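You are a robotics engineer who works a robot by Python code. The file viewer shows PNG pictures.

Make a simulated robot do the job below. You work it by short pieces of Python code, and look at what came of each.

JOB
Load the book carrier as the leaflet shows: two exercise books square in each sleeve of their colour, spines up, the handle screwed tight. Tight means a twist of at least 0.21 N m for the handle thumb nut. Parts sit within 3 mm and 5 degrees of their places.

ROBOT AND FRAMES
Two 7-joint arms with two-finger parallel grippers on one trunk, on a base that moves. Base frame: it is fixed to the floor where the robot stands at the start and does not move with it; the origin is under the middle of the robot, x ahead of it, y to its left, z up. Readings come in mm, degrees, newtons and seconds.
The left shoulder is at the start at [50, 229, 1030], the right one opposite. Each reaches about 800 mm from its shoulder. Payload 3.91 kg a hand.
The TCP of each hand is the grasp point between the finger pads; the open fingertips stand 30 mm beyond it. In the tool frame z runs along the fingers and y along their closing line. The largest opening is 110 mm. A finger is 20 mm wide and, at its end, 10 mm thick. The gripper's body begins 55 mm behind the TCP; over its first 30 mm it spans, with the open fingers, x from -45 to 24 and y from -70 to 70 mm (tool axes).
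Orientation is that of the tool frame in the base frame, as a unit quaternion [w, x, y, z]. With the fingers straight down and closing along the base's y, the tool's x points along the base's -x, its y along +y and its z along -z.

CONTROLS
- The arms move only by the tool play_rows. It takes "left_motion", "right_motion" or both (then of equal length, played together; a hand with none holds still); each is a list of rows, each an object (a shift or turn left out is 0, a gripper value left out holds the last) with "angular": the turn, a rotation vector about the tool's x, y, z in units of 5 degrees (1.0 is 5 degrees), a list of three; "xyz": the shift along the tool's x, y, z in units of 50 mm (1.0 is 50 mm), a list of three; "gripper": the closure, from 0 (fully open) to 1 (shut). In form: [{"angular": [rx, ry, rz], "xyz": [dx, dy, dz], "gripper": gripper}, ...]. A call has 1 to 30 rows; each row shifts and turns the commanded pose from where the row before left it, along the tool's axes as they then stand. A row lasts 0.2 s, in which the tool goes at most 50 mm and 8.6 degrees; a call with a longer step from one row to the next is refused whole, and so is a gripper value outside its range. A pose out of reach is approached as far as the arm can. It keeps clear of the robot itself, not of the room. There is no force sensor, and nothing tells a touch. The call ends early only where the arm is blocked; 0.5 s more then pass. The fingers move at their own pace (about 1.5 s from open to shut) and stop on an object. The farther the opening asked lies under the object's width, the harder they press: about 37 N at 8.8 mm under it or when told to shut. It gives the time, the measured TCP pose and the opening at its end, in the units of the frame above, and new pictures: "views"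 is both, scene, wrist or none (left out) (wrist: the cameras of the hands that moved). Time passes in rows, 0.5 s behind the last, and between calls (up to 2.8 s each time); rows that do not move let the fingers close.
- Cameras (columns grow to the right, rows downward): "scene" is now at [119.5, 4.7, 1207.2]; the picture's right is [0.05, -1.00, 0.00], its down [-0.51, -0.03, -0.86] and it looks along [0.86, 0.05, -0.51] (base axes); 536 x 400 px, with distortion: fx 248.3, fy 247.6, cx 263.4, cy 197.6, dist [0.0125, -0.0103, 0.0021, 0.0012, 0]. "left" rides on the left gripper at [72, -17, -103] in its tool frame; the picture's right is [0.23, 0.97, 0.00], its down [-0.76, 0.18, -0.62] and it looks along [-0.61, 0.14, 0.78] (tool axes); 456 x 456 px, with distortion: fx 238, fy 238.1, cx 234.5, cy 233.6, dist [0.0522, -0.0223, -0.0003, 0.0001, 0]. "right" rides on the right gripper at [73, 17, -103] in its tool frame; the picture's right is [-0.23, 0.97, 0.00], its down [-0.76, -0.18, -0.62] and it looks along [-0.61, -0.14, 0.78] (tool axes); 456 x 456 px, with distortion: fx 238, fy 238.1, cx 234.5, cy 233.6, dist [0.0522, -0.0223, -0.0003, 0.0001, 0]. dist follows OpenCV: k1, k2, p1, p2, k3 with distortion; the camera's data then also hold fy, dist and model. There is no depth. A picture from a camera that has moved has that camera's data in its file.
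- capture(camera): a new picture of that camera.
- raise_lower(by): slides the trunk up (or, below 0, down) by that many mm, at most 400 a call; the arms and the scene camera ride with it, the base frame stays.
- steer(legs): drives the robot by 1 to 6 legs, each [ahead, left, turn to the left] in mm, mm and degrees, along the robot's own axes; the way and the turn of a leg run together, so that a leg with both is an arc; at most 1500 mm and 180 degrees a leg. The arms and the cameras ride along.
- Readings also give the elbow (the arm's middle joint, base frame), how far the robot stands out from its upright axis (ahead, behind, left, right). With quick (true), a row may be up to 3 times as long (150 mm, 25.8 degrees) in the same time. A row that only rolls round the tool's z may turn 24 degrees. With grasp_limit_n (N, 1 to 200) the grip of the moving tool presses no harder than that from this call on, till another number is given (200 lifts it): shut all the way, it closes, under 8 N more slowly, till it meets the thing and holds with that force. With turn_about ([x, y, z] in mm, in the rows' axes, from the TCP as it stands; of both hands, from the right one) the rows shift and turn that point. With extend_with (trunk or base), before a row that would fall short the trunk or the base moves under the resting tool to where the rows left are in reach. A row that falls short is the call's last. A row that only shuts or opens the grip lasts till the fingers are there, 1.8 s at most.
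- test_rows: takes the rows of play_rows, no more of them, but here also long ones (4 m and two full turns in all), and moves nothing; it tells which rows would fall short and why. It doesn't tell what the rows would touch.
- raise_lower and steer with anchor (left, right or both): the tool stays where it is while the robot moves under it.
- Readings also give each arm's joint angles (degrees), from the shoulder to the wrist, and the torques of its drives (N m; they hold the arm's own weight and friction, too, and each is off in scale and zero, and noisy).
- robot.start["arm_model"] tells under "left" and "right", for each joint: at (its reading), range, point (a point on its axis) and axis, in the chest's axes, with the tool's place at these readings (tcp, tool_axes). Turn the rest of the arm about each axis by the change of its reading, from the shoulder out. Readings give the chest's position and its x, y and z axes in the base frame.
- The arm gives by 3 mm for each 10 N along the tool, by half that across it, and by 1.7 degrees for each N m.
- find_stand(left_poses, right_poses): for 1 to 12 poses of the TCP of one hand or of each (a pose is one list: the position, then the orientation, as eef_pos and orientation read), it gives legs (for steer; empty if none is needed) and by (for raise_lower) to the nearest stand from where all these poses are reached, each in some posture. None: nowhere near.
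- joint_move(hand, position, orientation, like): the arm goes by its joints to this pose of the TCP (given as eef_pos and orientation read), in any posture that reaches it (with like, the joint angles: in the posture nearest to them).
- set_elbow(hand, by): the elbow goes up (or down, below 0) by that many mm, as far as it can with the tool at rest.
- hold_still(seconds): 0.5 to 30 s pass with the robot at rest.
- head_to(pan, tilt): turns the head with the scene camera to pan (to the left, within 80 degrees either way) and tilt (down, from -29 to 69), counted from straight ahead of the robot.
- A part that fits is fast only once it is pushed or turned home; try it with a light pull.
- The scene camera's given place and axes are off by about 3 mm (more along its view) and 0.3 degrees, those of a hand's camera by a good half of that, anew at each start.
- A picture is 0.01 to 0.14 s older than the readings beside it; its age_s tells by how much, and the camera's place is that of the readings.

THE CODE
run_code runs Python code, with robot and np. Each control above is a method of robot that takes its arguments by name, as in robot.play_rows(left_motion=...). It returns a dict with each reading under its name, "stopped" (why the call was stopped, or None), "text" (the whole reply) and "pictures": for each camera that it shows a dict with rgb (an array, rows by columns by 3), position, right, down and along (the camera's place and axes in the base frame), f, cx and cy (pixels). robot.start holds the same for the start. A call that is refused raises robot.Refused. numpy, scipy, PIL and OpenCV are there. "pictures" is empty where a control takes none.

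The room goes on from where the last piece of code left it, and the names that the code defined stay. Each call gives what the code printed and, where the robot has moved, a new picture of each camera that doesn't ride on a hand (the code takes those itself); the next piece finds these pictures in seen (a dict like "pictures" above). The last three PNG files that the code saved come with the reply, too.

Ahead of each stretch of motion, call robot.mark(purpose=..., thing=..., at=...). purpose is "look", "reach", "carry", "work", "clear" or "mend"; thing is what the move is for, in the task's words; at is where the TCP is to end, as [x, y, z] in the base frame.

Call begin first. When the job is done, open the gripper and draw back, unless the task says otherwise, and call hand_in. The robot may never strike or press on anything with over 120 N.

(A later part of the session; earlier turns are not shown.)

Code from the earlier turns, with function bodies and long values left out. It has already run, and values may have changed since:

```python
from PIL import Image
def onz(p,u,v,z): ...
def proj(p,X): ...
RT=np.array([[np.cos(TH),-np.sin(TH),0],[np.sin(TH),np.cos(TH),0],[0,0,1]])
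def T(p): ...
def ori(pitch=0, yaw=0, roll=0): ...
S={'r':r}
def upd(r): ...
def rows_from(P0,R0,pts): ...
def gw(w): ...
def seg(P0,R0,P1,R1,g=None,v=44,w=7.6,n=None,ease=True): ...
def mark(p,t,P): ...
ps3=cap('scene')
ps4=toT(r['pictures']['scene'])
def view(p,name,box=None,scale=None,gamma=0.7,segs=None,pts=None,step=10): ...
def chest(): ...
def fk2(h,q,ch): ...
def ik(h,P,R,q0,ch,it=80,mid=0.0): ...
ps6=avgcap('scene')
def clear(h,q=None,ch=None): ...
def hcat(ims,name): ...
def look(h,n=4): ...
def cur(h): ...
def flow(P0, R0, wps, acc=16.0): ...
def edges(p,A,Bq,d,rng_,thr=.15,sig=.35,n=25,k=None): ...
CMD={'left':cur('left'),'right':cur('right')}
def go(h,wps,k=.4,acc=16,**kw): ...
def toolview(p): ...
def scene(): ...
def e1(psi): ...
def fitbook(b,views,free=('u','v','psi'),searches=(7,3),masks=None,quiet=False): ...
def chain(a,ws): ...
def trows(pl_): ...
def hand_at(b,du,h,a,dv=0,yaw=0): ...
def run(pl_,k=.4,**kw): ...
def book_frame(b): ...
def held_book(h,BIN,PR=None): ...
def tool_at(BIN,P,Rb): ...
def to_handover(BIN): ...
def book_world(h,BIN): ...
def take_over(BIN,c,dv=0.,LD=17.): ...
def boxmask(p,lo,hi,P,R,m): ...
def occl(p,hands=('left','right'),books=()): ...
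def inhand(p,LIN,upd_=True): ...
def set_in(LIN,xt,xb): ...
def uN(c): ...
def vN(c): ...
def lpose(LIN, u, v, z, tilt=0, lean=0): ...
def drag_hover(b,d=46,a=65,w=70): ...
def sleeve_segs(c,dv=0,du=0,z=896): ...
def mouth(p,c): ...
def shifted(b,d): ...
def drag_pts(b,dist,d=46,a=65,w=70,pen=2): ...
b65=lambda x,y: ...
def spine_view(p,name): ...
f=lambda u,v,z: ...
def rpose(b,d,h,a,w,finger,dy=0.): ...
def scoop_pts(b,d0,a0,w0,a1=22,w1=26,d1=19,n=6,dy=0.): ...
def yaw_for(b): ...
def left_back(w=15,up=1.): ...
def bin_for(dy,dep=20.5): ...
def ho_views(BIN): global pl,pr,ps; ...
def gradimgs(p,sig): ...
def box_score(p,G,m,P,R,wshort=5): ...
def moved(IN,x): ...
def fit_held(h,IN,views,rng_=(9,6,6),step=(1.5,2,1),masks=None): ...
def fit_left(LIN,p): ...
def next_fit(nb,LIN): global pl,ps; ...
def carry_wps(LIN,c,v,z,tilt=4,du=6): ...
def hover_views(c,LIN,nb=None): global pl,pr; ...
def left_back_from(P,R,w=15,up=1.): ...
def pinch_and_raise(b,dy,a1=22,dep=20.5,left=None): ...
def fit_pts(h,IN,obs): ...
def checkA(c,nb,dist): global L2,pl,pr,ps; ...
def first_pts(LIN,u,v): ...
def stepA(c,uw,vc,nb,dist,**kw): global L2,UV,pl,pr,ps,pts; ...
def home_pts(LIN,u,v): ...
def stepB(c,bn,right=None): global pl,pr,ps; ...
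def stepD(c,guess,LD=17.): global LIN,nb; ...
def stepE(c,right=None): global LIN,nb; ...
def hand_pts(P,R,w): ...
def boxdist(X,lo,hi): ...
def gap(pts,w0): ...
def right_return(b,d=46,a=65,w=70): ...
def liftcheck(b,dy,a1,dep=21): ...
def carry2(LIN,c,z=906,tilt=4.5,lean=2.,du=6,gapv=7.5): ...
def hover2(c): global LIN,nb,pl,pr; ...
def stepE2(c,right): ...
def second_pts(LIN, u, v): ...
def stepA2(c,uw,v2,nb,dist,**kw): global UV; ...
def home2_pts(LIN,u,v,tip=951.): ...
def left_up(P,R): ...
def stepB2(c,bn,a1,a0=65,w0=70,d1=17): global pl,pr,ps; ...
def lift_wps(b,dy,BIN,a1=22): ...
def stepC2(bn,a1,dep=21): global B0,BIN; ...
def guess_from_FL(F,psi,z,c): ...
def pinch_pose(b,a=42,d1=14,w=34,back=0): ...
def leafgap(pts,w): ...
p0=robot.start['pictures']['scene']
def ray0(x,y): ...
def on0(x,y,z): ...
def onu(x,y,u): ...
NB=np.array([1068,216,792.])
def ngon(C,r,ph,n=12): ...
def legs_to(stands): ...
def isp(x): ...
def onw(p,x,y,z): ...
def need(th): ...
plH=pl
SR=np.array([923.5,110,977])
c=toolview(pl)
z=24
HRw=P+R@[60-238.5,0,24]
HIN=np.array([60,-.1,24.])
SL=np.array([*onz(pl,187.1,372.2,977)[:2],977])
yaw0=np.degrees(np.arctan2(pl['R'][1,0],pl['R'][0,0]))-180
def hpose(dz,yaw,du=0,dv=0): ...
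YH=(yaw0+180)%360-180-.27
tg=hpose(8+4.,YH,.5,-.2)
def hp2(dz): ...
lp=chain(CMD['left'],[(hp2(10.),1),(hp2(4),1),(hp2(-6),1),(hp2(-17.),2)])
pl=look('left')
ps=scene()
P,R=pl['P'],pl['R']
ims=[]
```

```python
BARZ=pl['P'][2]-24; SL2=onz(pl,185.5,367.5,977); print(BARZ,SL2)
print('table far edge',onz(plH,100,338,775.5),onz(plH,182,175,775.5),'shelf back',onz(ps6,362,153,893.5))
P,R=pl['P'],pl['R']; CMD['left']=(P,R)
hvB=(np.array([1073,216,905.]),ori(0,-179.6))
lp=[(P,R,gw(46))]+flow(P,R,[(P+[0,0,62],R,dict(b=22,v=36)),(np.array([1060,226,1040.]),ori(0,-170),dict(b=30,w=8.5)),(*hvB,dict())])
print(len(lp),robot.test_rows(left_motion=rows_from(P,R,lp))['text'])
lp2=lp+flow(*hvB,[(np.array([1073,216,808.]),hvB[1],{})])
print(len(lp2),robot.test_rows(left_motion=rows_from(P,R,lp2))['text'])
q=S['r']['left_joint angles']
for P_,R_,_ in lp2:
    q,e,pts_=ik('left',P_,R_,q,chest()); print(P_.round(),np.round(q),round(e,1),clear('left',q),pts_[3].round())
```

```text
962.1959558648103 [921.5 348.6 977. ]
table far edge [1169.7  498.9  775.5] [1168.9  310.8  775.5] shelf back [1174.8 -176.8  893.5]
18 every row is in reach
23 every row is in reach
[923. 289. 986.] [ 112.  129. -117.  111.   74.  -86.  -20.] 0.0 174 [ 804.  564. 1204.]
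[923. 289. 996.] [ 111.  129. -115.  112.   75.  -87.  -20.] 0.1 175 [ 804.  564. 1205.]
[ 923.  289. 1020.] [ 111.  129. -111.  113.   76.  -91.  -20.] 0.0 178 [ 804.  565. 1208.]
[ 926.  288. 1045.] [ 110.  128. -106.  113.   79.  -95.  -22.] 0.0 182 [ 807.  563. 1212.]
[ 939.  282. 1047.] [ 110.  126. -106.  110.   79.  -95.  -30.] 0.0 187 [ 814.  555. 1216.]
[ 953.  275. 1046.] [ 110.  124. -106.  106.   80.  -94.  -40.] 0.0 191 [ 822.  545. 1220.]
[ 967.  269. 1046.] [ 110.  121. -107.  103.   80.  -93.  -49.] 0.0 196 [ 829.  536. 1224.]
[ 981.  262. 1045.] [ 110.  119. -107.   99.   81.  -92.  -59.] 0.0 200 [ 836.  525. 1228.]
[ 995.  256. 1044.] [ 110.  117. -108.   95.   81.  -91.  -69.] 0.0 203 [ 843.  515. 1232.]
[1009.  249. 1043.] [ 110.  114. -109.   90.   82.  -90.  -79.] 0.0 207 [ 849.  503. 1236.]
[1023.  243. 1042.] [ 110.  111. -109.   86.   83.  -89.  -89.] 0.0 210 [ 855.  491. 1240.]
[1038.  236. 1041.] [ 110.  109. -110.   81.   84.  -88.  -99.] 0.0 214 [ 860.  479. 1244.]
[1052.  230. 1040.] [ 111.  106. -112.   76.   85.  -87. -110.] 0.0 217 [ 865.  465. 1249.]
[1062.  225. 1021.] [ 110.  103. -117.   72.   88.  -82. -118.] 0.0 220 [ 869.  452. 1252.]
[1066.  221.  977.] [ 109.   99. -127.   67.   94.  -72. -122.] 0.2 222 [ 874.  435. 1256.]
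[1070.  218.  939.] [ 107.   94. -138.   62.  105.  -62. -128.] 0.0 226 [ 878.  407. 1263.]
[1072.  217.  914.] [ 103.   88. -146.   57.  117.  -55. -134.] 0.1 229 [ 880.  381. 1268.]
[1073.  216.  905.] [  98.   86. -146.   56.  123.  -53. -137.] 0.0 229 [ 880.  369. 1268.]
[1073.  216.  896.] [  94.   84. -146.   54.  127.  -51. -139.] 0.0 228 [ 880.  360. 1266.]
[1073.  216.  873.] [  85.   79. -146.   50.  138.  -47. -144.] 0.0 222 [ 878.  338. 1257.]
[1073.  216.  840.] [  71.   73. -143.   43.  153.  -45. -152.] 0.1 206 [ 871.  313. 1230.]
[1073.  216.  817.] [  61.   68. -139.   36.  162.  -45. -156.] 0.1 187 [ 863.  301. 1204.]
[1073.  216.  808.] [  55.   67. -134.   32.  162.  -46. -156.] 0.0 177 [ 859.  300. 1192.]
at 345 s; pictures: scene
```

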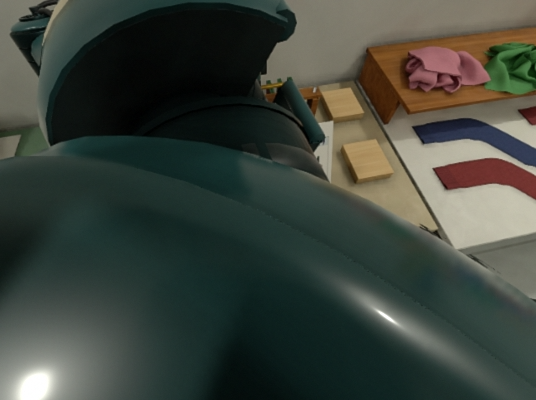

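```python
w=[on0(x,y,0) for x,y in ((560,676),(700,708),(850,743))]; print('wall foot',w)
assert min(x[0] for x in w)>1185
hvB=(np.array([1071,216,900.]),ori(0,-179.6))
lp=[(P,R,gw(46))]+flow(P,R,[(P+[0,0,62],R,dict(b=22,v=36)),(np.array([1062,224,1035.]),ori(0,-174),dict(b=28,w=8.5)),(*hvB,dict())])
mark('reach','handle thumb nut',hvB[0]); run({'left':lp})
pl=look('left'); view(pl,'a.png',(60,170,400,456),4,pts=[NB]); print(T(S['r']['left_elbow']))
```

```text
wall foot [array([1124.4,  605.5,    0. ]), array([1130.4,  239.7,    0. ]), array([1135., -109.,    0.])]
Traceback (most recent call last):
  File "code175", line 2, in <module>
    assert min(x[0] for x in w)>1185
           ^^^^^^^^^^^^^^^^^^^^^^^^^
AssertionError
at 345 s; pictures: none, as the robot has not moved
```

```python
from scipy.ndimage import gaussian_filter as gf, map_coordinates as mc
def wallimg(p,u,vr=(-350,500),zr=(900,1300),res=4):
    V,Z=np.meshgrid(np.arange(vr[1],vr[0],-res),np.arange(zr[1],zr[0],-res)); X=np.stack([np.full(V.size,u),V.ravel(),Z.ravel()],1)
    q=proj(p,X); g=p['rgb'].astype(float).mean(2); im=mc(g,[q[:,1],q[:,0]],order=1,cval=np.nan).reshape(V.shape); return im
a=wallimg(ps6,1200); b=wallimg(ps4,1200)
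print([ (k,'P' in globals()[k], np.round(globals()[k]['position'])) for k in ('ps2','ps3','ps4','ps6','s7')])
def toT(p):
    q=dict(ps6); q['rgb']=p['rgb']; q['position']=T(p['position'])
    for k in ('right','down','along'): q[k]=RT.T@np.array(p[k])
    return q
p0T=toT(p0); p3T=toT(ps3)
view(p0T,'a.png',(180,230,420,340),6,gamma=.45,segs=[(np.array([u,-300,0.]),np.array([u,800,0.])) for u in (1170,1200,1230)])
def nrm(x):
    x=np.nan_to_num(x,nan=np.nanmean(x)); return np.clip((gf(x,1.5)-gf(x,14))*18+128,0,255).astype(np.uint8)
Image.fromarray(np.vstack([nrm(wallimg(p,1200)) for p in (p0T,p3T,ps6)])).resize((213*4,300*4)).save('b.png')
```

```text
[('ps2', False, array([ 120.,    5., 1453.])), ('ps3', False, array([ 115.,   33., 1454.])), ('ps4', False, array([ 408.,  198., 1424.])), ('ps6', False, array([ 483.,  162., 1427.])), ('s7', False, array([ 483.,  162., 1429.]))]
at 345 s; pictures: a.png, b.png
```

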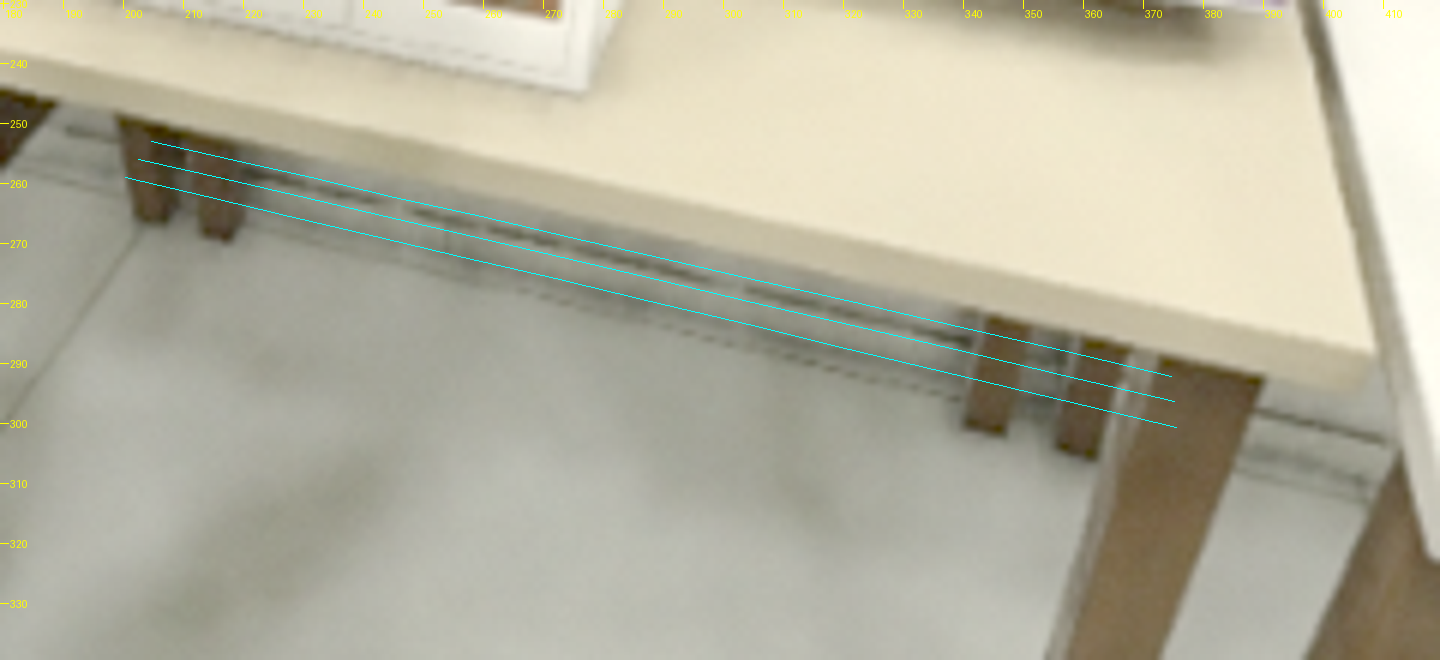

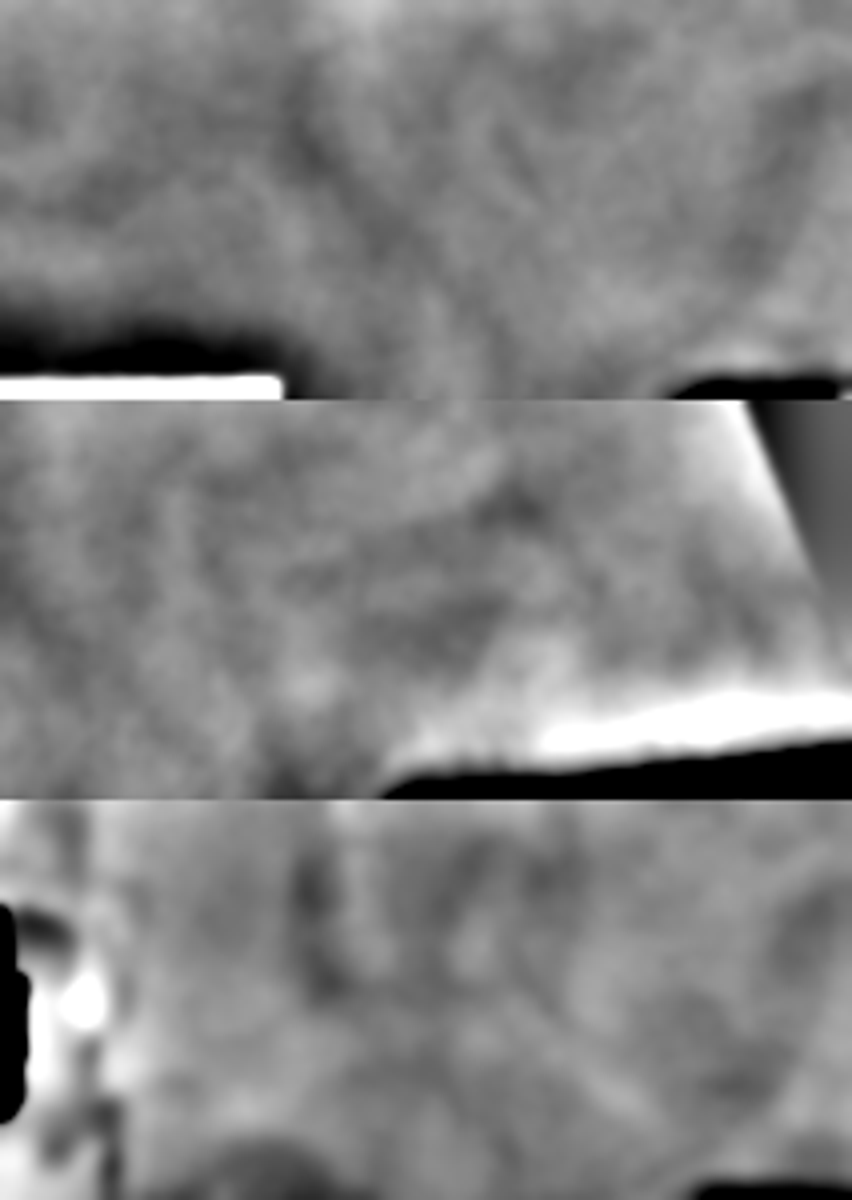

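```python
P,R=CMD['left']; hvB=(np.array([1072,216,900.]),ori(0,-179.6))
lp=[(P,R,gw(46))]+flow(P,R,[(P+[0,0,62],R,dict(b=22,v=36)),(np.array([1063,224,1035.]),ori(0,-174),dict(b=28,w=8.5)),(*hvB,dict())])
mark('reach','handle thumb nut',hvB[0]); run({'left':lp})
pl=look('left'); view(pl,'a.png',(60,170,400,456),4,pts=[NB]); print(T(S['r']['left_elbow']))
```

```text
left t 349.3 est [1073.   215.4  896.3] err [ 1.  -0.6 -3.7] [-0.16, -0.24, -0.13] w 46.2 tq [3.02, -0.32, 3.86, -3.38, -0.04, 0.12, -0.15] q [90, 86, -138, 55, 122, -53, -137] leaf 221 chest 1272.8
[ 881.   371.  1258.1]
at 349 s; pictures: scene, a.png
```

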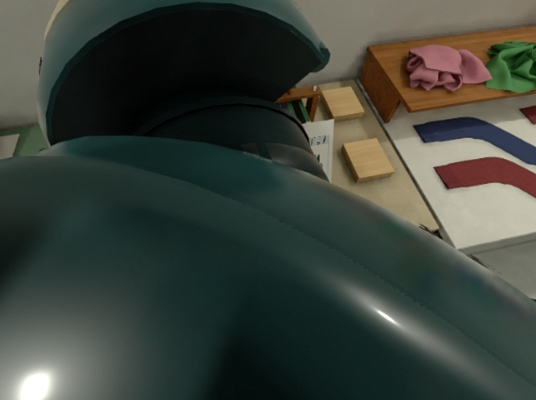

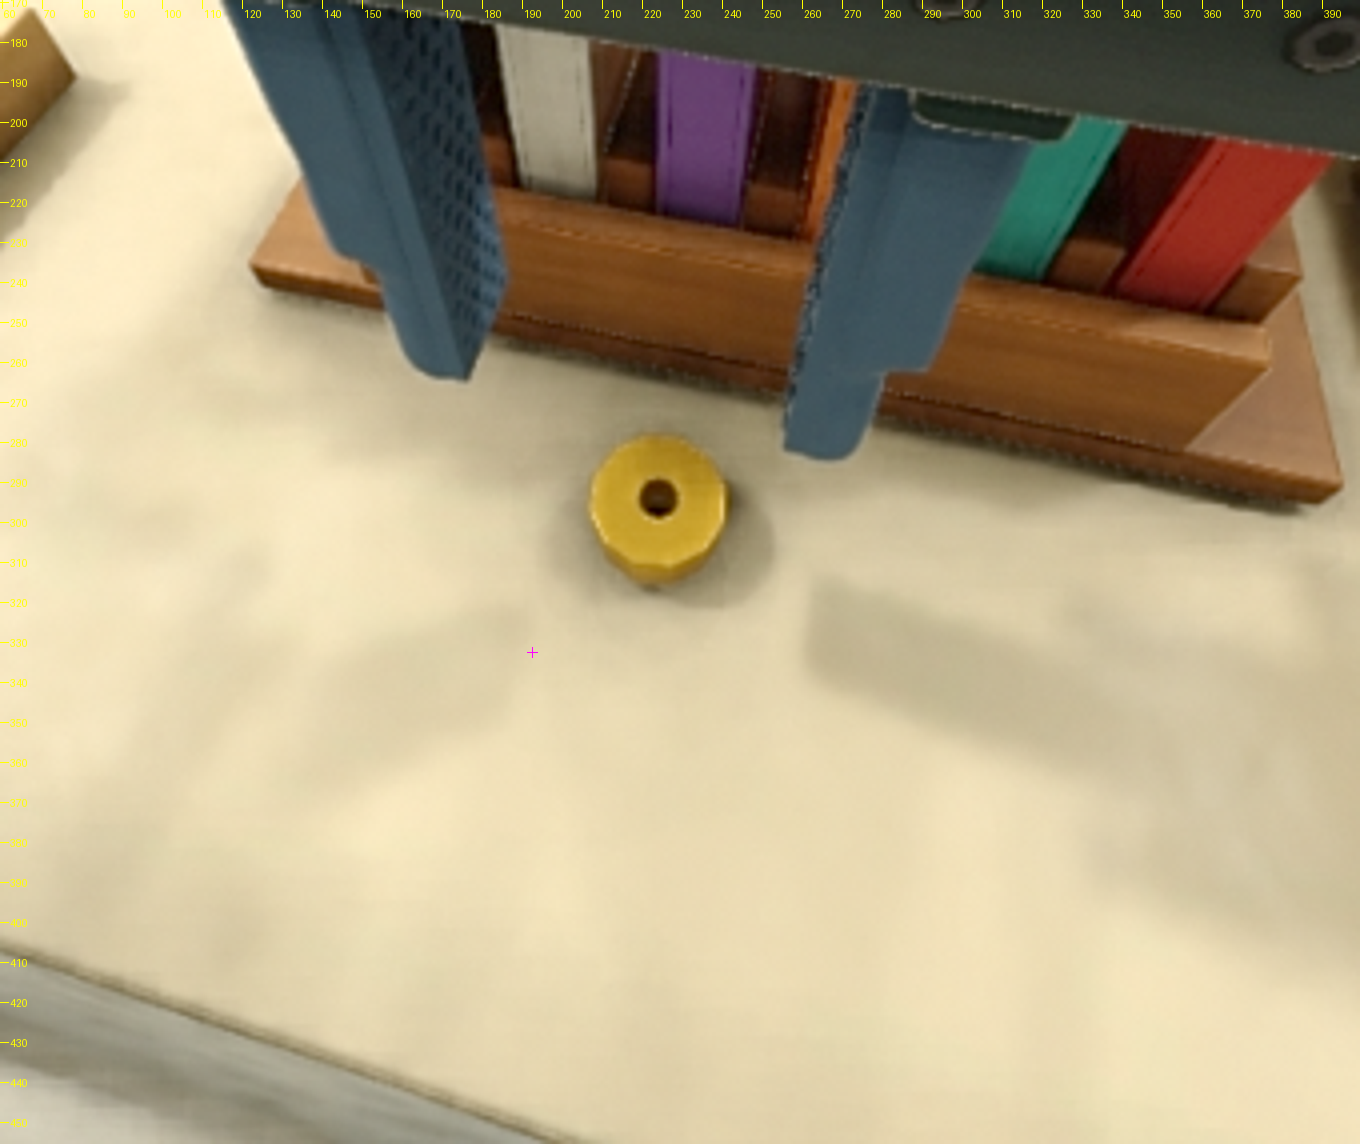

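```python
print(onz(pl,224,293.7,792),'base edge',onz(pl,230,267.5,775.5),onz(pl,389,295.5,775.5))
r=upd(robot.hold_still(seconds=1.5)); pl=look('left'); view(pl,'a.png',(170,200,290,330),8,pts=[NB])
```

```text
[1023.7  236.7  792. ] base edge [978.9 238.5 775.5] [977.  403.6 775.5]
at 351 s; pictures: scene, a.png
```

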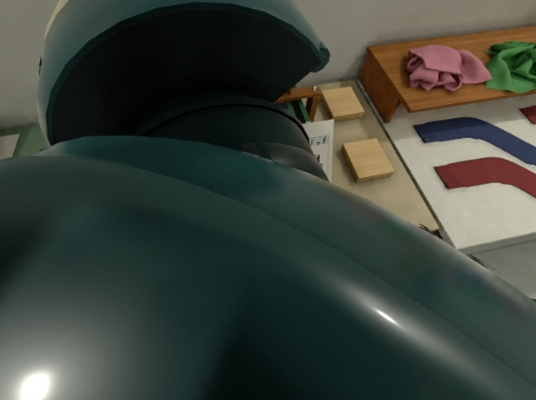

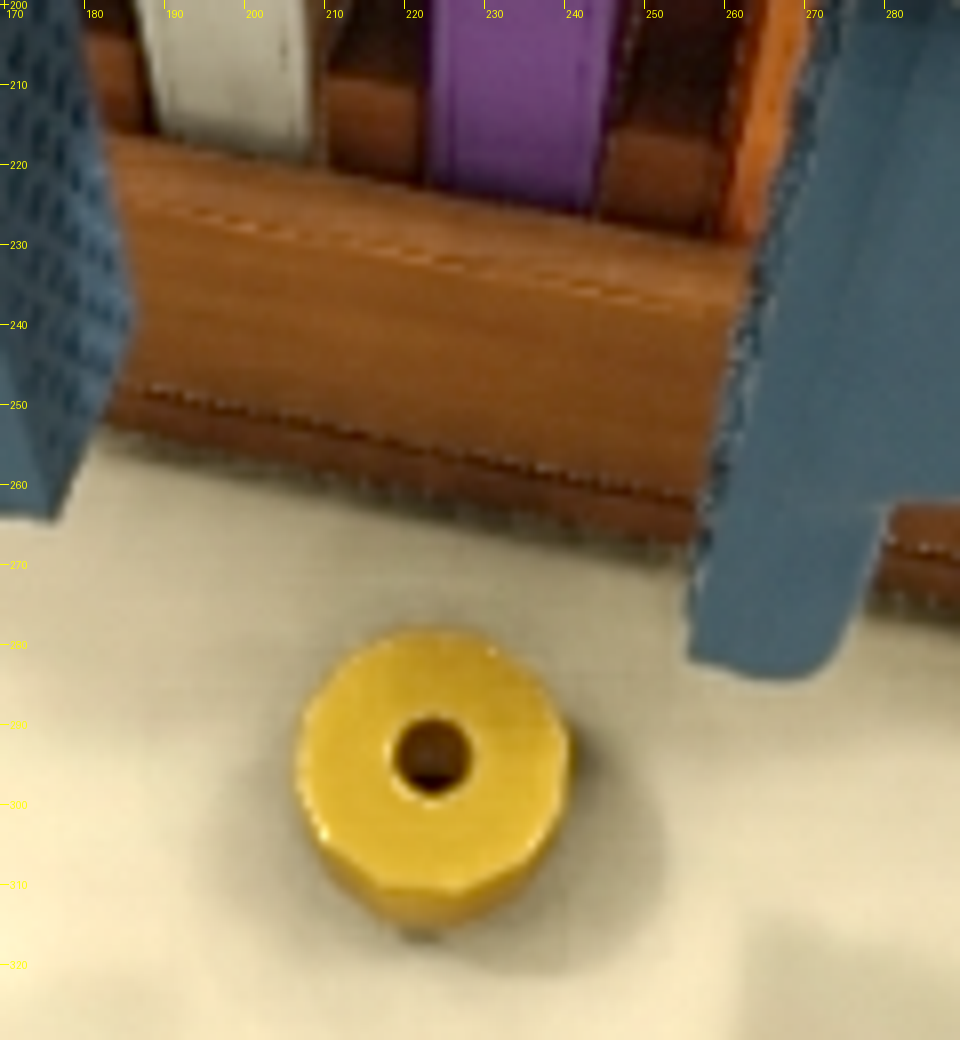

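```python
print('table edge',onz(pl,62,408,775.5),onz(pl,205,455,775.5),'riser',onz(pl,78,188,775.5))
print(pl['position'],pl['along'],pl['P'],pl['R'])
print(S['r']['text'][:900])
raw=robot.capture(camera='left')['pictures']['left']; print(T(raw['position']),RT.T@np.array(raw['along']))
print(fk2('left',S['r']['left_joint angles'],chest())[:2])
ps=scene(); view(ps,'a.png',(260,60,400,200),8,pts=[SR,np.array([724,14,807.2]),np.array([851,-94,807.2])]); view(pl,'b.png')
```

```text
table edge [1144.2  129.7  775.5] [1146.   244.1  775.5] riser [884.6  -5.9 775.5]
[1142.7  234.2  994.6] [-0.6 -0.1 -0.8] [1073.   215.7  896.5] [[ 1.  0.  0.]
 [ 0. -1. -0.]
 [ 0.  0. -1.]]
time: 350.8
left_eef_pos: [1092.8, -50.2, 896.8]
left_orientation: [0.002, 0.993, -0.119, 0.002]
left_grip_width: 46.2
left_joint angles: [90.5, 86.0, -137.7, 55.5, 121.4, -52.6, -136.9]
left_joint torques: [3.46, -1.21, 4.04, -3.52, -0.09, 0.03, -0.13]
left_elbow: [945.1, 147.1, 1260.5]
right_eef_pos: [69.6, 113.0, 985.6]
right_orientation: [0.139, -0.012, 0.99, 0.002]
right_grip_width: 27.0
right_joint angles: [63.8, 98.7, -91.4, 135.3, 88.2, -60.9, -66.1]
right_joint torques: [3.05, 4.62, 4.74, 1.73, 0.26, 0.06, 0.05]
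right_elbow: [-114.6, 355.6, 1283.5]
trunk travel left (down, up): [-494.0, 9.0]
robot x, y, heading: [422.7, 306.1, -98.0]
stands out: [317.0, 295.0, 814.0, 600.0]
chest position: [424.2, 306.0, 1272.9]
chest axes: [[-0.1399, -0.9902, 0.0], [0.9902, -0.1399, 0.0], [0.0, 0.0, 1.0]]
head pan, tilt: [72.0, 62.0]
[1145.4  233.4  999.8] [-0.6 -0.1 -0.8]
(array([1073.4,  216.5,  895.4]), array([[ 1.,  0.,  0.],
       [ 0., -1., -0.],
       [ 0.,  0., -1.]]))
at 351 s; pictures: a.png, b.png
```

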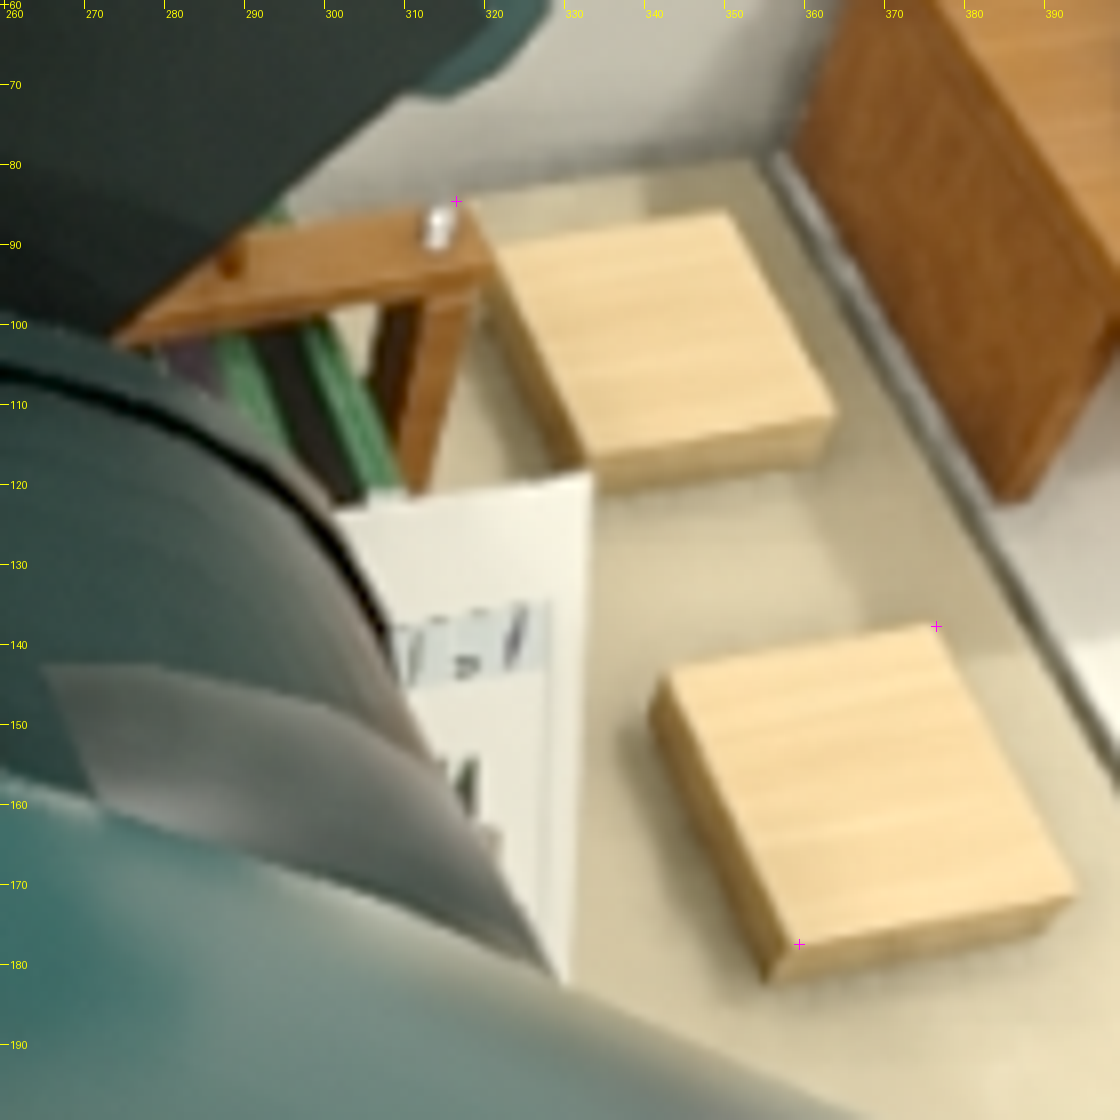

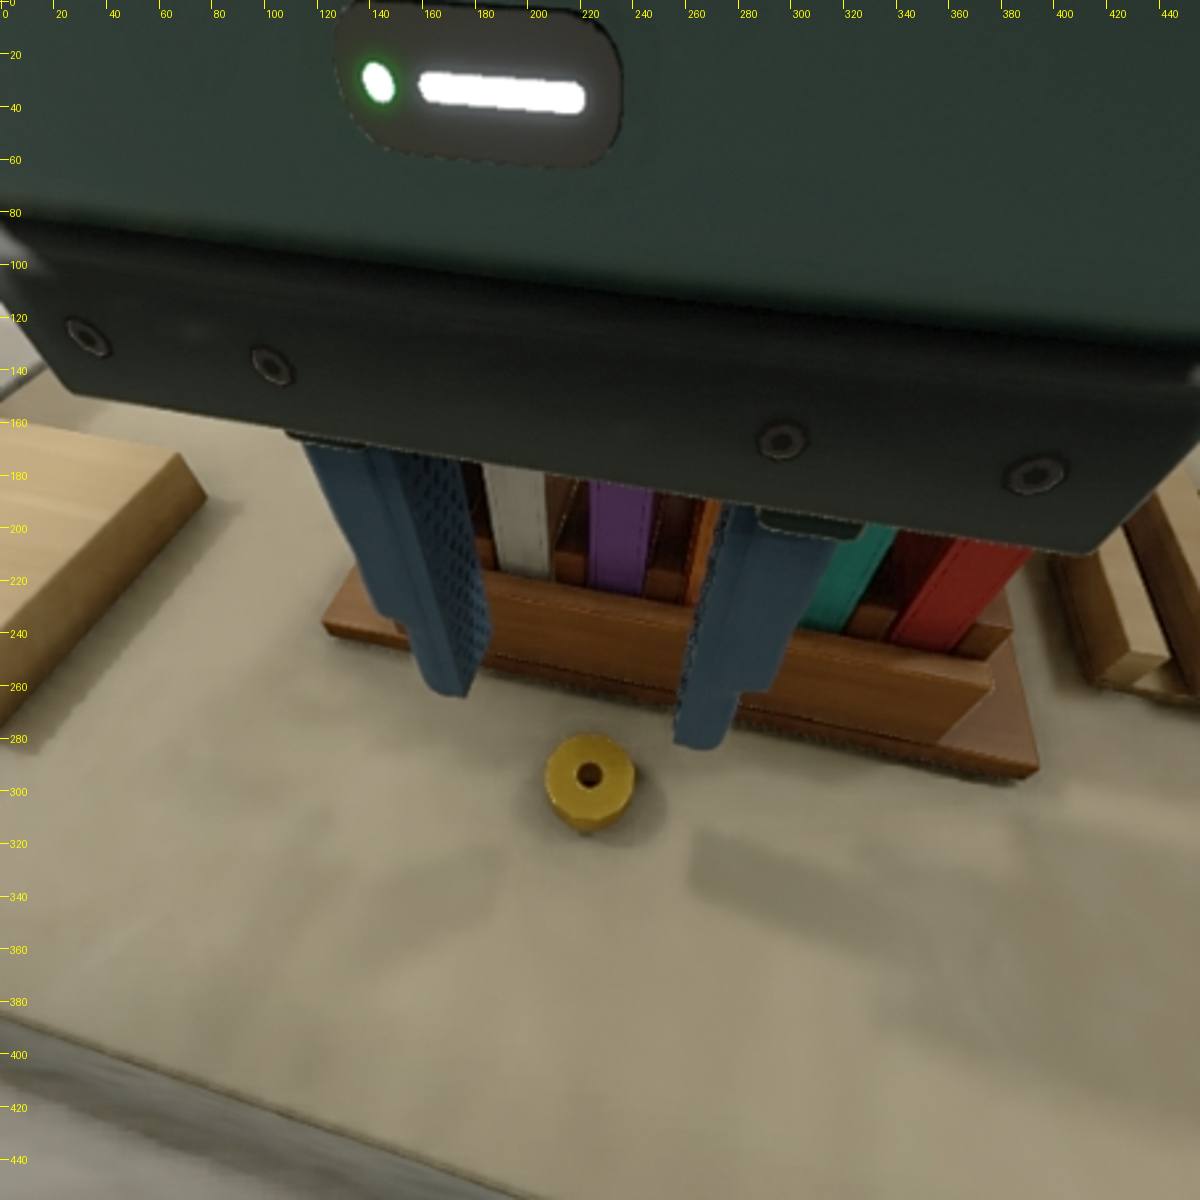

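```python
import linecache,re
src=None
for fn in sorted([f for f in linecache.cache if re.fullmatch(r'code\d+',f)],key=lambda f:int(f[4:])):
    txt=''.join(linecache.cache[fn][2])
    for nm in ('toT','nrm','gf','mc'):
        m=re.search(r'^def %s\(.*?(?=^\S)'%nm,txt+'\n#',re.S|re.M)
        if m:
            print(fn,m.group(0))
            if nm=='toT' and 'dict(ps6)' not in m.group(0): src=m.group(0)
if src: exec(src); pl=look('left'); print('nut',onz(pl,224,293.7,792),'base edge',onz(pl,230,267.5,775.5),onz(pl,389,295.5,775.5),'table edge',onz(pl,205,455,775.5))
```

```text
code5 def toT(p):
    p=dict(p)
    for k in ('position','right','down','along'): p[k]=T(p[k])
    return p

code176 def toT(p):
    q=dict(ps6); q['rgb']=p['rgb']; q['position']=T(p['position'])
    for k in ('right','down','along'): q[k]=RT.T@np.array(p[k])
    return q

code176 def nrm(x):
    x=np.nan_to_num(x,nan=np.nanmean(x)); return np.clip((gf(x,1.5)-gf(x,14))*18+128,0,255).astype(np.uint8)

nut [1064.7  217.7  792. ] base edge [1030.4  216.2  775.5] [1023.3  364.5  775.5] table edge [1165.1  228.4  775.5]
at 351 s; pictures: none, as the robot has not moved
```

```python
CMD['left']=(pl['P'],pl['R']); tg=np.array([1070.8,217.6,809.5]); Rn=ori(0,-179.6)
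mark('reach','handle thumb nut',tg)
go('left',[(tg+[.8,0,30],Rn,dict(b=8,v=32)),(tg,Rn,dict(v=20))],k=0,acc=12)
pl=look('left'); c=toolview(pl); view(pl,'a.png',(150,180,300,330),7,pts=[pl['P']+pl['R']@[0,0,17.5]]); print(T(S['r']['left_elbow']))
```

```text
left t 352.4 est [1070.1  215.4  810.6] err [-0.7 -2.2  1.1] [-0.09, 0.05, 0.05] w 46.2 tq [4.69, 9.45, 2.02, -4.53, -0.23, 0.05, -0.13] q [50, 72, -115, 37, 143, -47, -149] leaf 179 chest 1274.6
[ 866.9  320.9 1193.3]
at 352 s; pictures: scene, a.png
```

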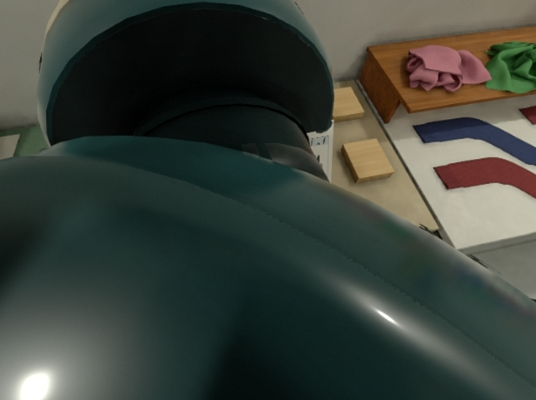

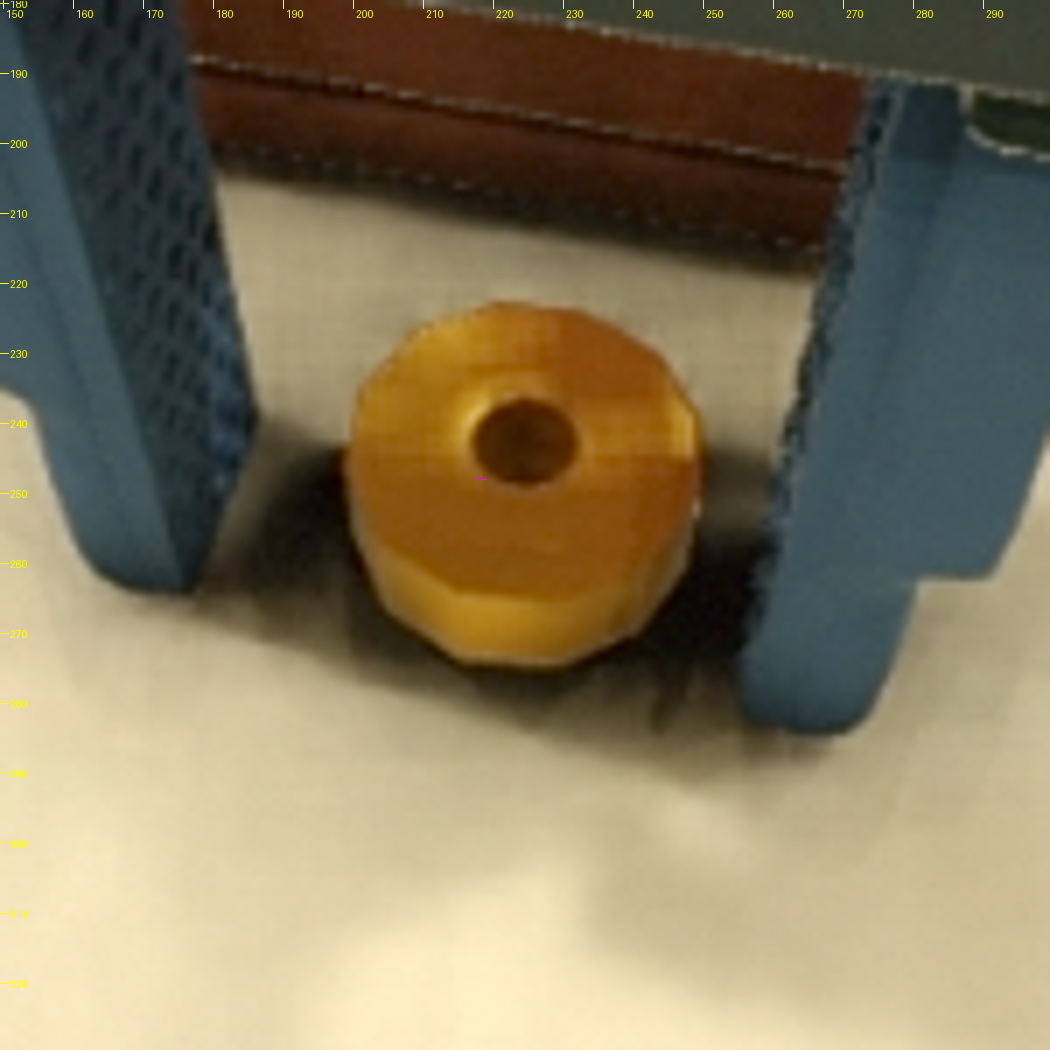

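```python
P,R=pl['P'],pl['R']; CMD['left']=(P,R); P=P+[0,.6,-1.6]
def turnpath(P0,y0,wps,acc=16):
    # wps: (P, yaw, dict); splits large turns so that flow() goes the intended way round
    out=[]; Pp,yp=np.array(P0,float),y0
    for P_,y_,d in wps:
        n=int(abs(y_-yp)//120)+1
        for i in range(1,n+1): out.append((Pp+(np.array(P_,float)-Pp)*i/n,ori(0,yp+(y_-yp)*i/n),dict(d,b=d.get('b',0) if i==n else 1)))
        Pp,yp=np.array(P_,float),y_
    return flow(P0,ori(0,y0),out,acc=acc)
tg=np.array([922,349,1050.])
lp=[(P,R,None),(P,R,1.0)]+turnpath(P,-179.6,[(P+[1.5,0,135],-179.6,dict(b=14,v=42)),(np.array([1040,250,1052.]),-60,dict(b=30,w=20)),(tg,90,dict(w=20))])
rows=rows_from(*CMD['left'],lp); print(len(lp),max(np.linalg.norm(r_['angular'])*5 for r_ in rows))
q=S['r']['left_joint angles']
for P_,R_,_ in lp:
    q,e,pts_=ik('left',P_,R_,q,chest()); print(P_.round(),round(np.degrees(np.arctan2(-R_[1,0],-R_[0,0]))),np.round(q),round(e,1),clear('left',q),pts_[3].round())
print(robot.test_rows(left_motion=rows)['text'])
```

```text
22 19.21021633896939
[1070.  216.  809.] -180 [  50.   71. -115.   36.  144.  -47. -150.] 0.0 178 [ 865.  319. 1193.]
[1070.  216.  809.] -180 [  50.   71. -115.   36.  144.  -47. -150.] 0.0 178 [ 865.  319. 1193.]
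[1070.  216.  818.] -180 [  53.   73. -116.   39.  141.  -47. -148.] 0.0 186 [ 868.  324. 1203.]
[1071.  216.  842.] -180 [  59.   78. -118.   46.  134.  -47. -144.] 0.0 201 [ 875.  338. 1225.]
[1071.  216.  880.] -180 [  69.   84. -118.   53.  123.  -51. -138.] 0.1 216 [ 879.  363. 1249.]
[1071.  216.  920.] -180 [  78.   90. -116.   59.  112.  -58. -133.] 0.1 224 [ 880.  391. 1263.]
[1070.  218.  951.] -172 [  82.   95. -111.   63.  105.  -64. -122.] 0.0 227 [ 878.  412. 1268.]
[1065.  224.  968.] -153 [  83.   98. -108.   67.  101.  -67. -101.] 0.0 229 [ 875.  428. 1271.]
[1059.  229.  986.] -133 [  84.  101. -105.   71.   98.  -70.  -81.] 0.0 230 [ 872.  443. 1274.]
[1054.  235. 1003.] -114 [  84.  103. -102.   74.   96.  -74.  -60.] 0.0 231 [ 869.  456. 1276.]
[1049.  240. 1020.] -95 [ 84. 106. -99.  77.  95. -77. -40.] 0.0 233 [ 866.  468. 1278.]
[1044.  246. 1038.] -76 [ 84. 108. -95.  80.  94. -80. -20.] 0.0 234 [ 862.  479. 1280.]
[1036.  253. 1050.] -57 [ 84. 110. -93.  83.  93. -82.   0.] 0.0 235 [ 857.  491. 1282.]
[1022.  265. 1052.] -37 [ 84. 113. -93.  88.  93. -82.  21.] 0.0 236 [ 850.  507. 1285.]
[1007.  278. 1051.] -18 [ 84. 117. -93.  93.  92. -81.  42.] 0.0 238 [ 841.  524. 1287.]
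[ 992.  290. 1051.] 1 [ 83. 120. -93.  98.  92. -80.  62.] 0.0 240 [ 831.  540. 1290.]
[ 977.  303. 1051.] 20 [ 83. 124. -93. 102.  92. -80.  82.] 0.0 242 [ 821.  555. 1293.]
[ 962.  316. 1051.] 39 [ 82. 127. -94. 106.  92. -79. 102.] 0.0 245 [ 810.  569. 1296.]
[ 947.  328. 1050.] 59 [ 82. 131. -94. 110.  91. -79. 122.] 0.0 247 [ 798.  583. 1299.]
[ 933.  339. 1050.] 75 [ 82. 134. -95. 114.  91. -78. 139.] 0.0 250 [ 786.  594. 1302.]
[ 925.  346. 1050.] 86 [ 81. 136. -95. 116.  91. -78. 150.] 0.2 251 [ 779.  601. 1304.]
[ 922.  349. 1050.] 90 [ 81. 136. -95. 117.  91. -78. 154.] 0.0 252 [ 776.  604. 1304.]
every row is in reach
at 352 s; pictures: scene
```

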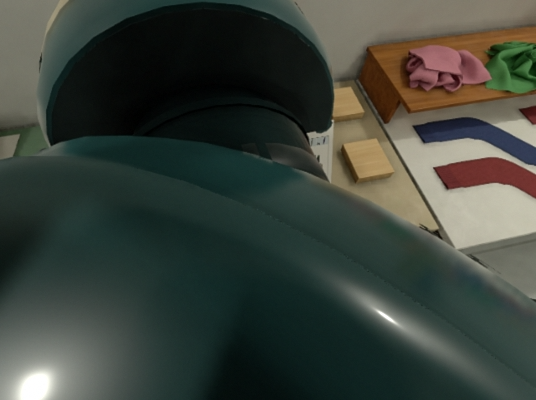

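```python
mark('carry','handle thumb nut',tg)
run({'left':lp},grasp_limit_n=32,quick=True)
pl=look('left'); view(pl,'a.png',(130,170,330,370),6,pts=[SL]); print(T(S['r']['left_elbow']))
```

```text
left t 357.7 est [ 921.7  348.9 1050.4] err [-0.3 -0.1  0.4] [0.24, 0.23, -0.15] w 28.6 tq [-4.65, 2.67, 6.56, -1.51, -0.19, 0.09, -0.13] q [73, 136, -93, 117, 95, -72, 154] leaf 266 chest 1274.0
[ 779.8  594.3 1333.3]
at 358 s; pictures: scene, a.png
```

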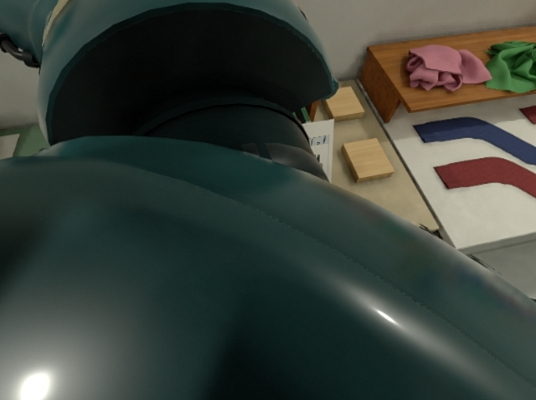

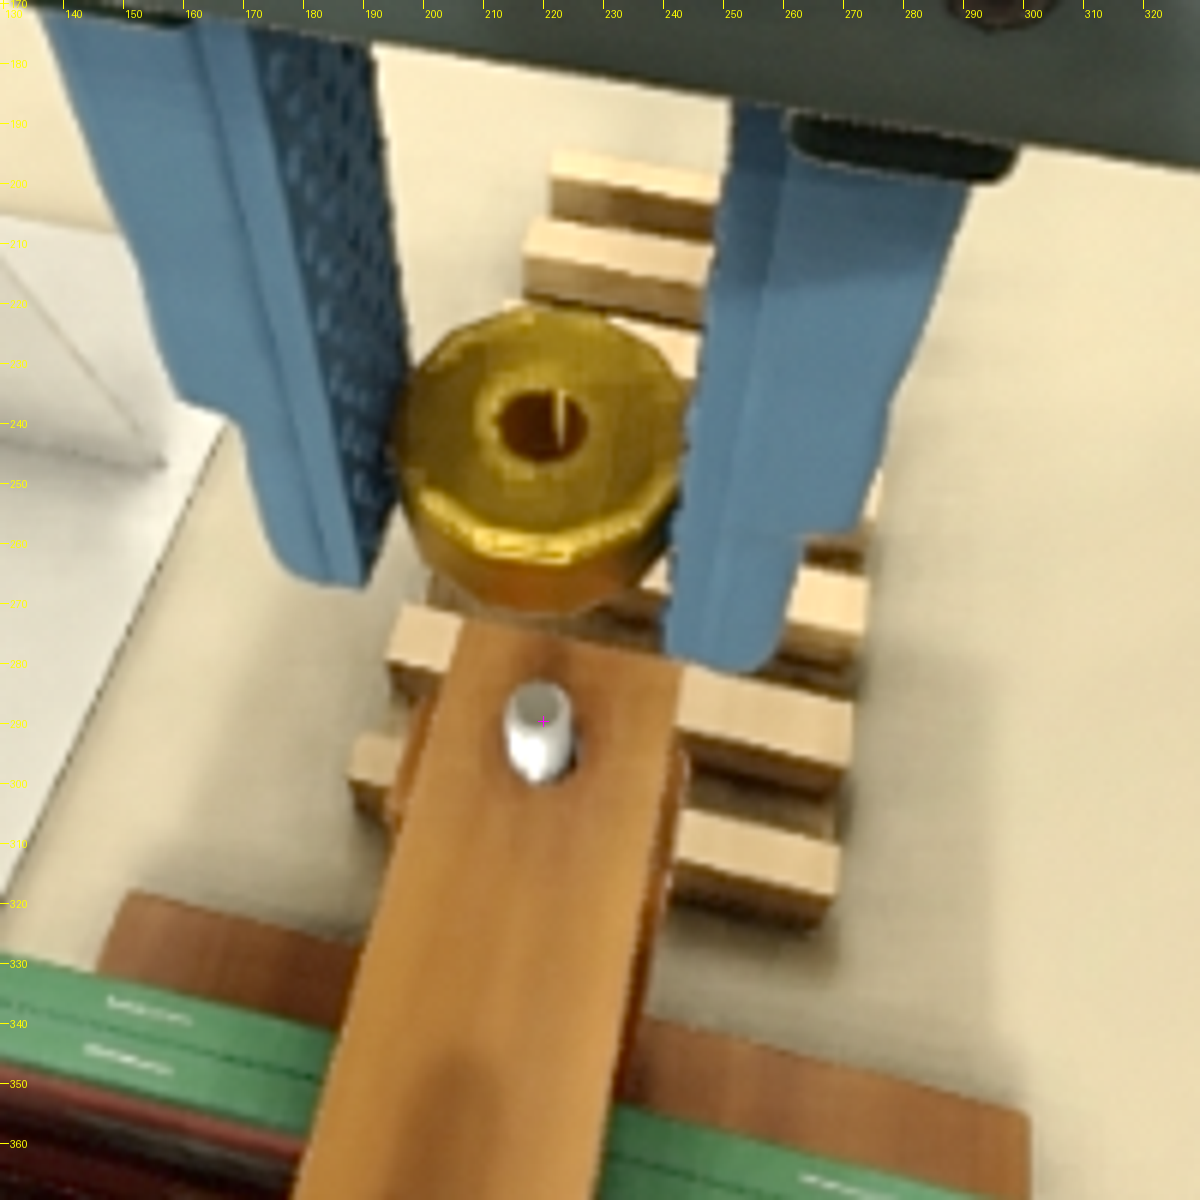

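```python
plS=pl
L=legs_to([(294,360,-64),(294,292,-34),(376,232,0)]); print(L)
mark('carry','handle thumb nut',CMD['left'][0])
r=upd(robot.steer(legs=L,anchor='left')); print(r['stopped'],r['time'],chest()[0],r['robot x, y, heading'],cur('left')[0],cur('right')[0],r['left_joint angles'],clear('left'))
if not r['stopped']:
    r=upd(robot.head_to(pan=0,tilt=42)); ps=scene(); view(ps,'a.png',(200,150,380,300),7,pts=[SL,SR])
```

```text
[[26.27789566264061, -51.5461511149031, 20.0], [51.911212358172136, -45.12572844692082, 29.999999999999996], [97.38184204113865, -33.89900071802577, 34.0]]
None 370.5 [ 378.9  232.1 1270.3] [423.2, 135.3, -13.8] [ 922.7  353.3 1051.6] [622.  -90.3 986.5] [82.0, 24.0, -82.8, 75.4, 81.8, -92.1, 140.9] 189
at 372 s; pictures: scene, a.png
```

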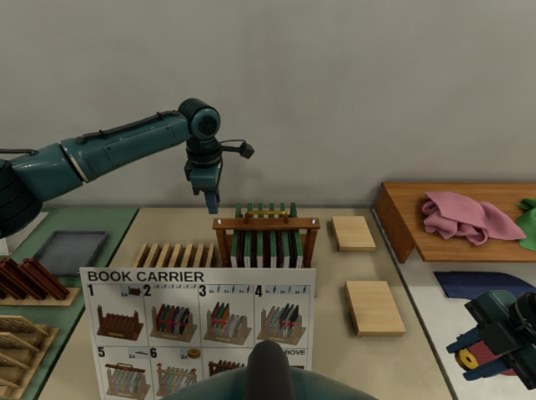

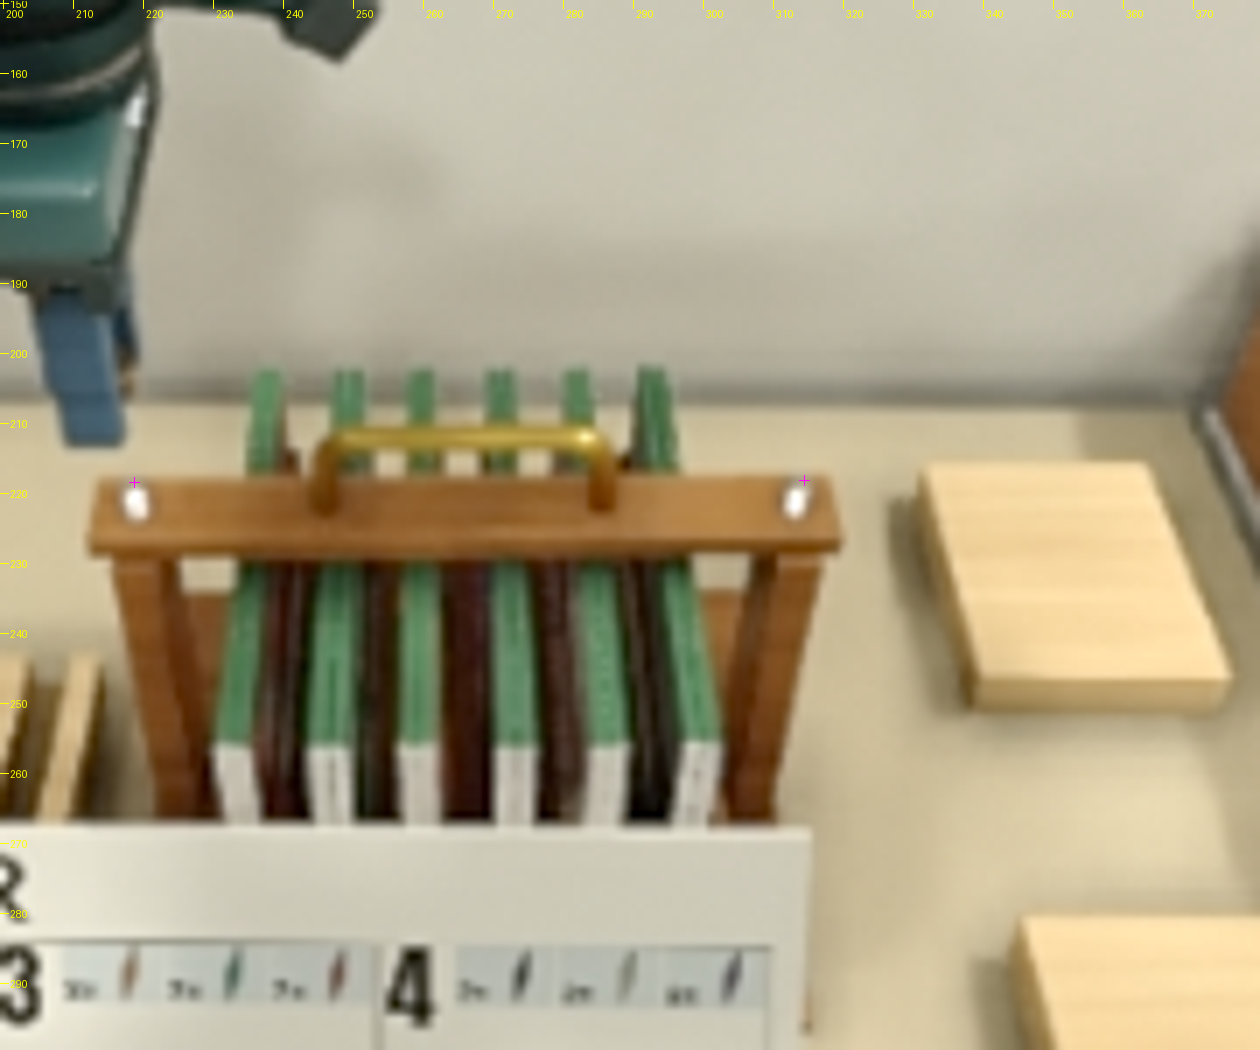

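```python
pl=look('left'); CMD['left']=(pl['P'],pl['R']); CMD['right']=cur('right'); P,R=CMD['right']
tg=np.array([923.5,110.8,1050.])
rp=flow(P,R,[(np.array([815,5,1055.]),ori(0,165),dict(b=70,w=12)),(tg,ori(0,210),dict(w=12))])
print(len(rp),leafgap(rp,30)); q=S['r']['right_joint angles']
for P_,R_,_ in rp: q,e,pts_=ik('right',P_,R_,q,chest())
print(np.round(q),e); assert leafgap(rp,30).min()>25
mark('carry','handle thumb nut',tg); run({'right':rp},quick=True)
print([l for l in S['r']['text'].split('\n') if 'allow' in l])
pr=look('right'); pl=look('left'); ims=[]
for p,X in ((pl,SL),(pr,SR)):
    view(p,'tmp_.jpg',(180,210,260,320),9.5,pts=[X]); ims.append(Image.open('tmp_.jpg').copy())
hcat(ims,'a.png')
```

```text
12 [209. 193. 165. 141. 125. 118. 116. 118. 125. 137. 146. 150.]
[  83.   25.  -84.   76.   83.  -91. -159.] 0.1496907660557971
right t 375.1 est [ 924.9  110.7 1050.7] err [ 1.4 -0.1  0.7] [0.01, 0.19, -0.22] w 27.0 tq [15.02, -0.12, 6.37, 1.06, -0.04, 0.09, 0.09] q [83, 25, -84, 75, 83, -92, -160] leaf 251 chest 1268.6
["right joints allow a turn about the tool's z of: [330.0, -10.0]"]
at 375 s; pictures: scene, a.png
```

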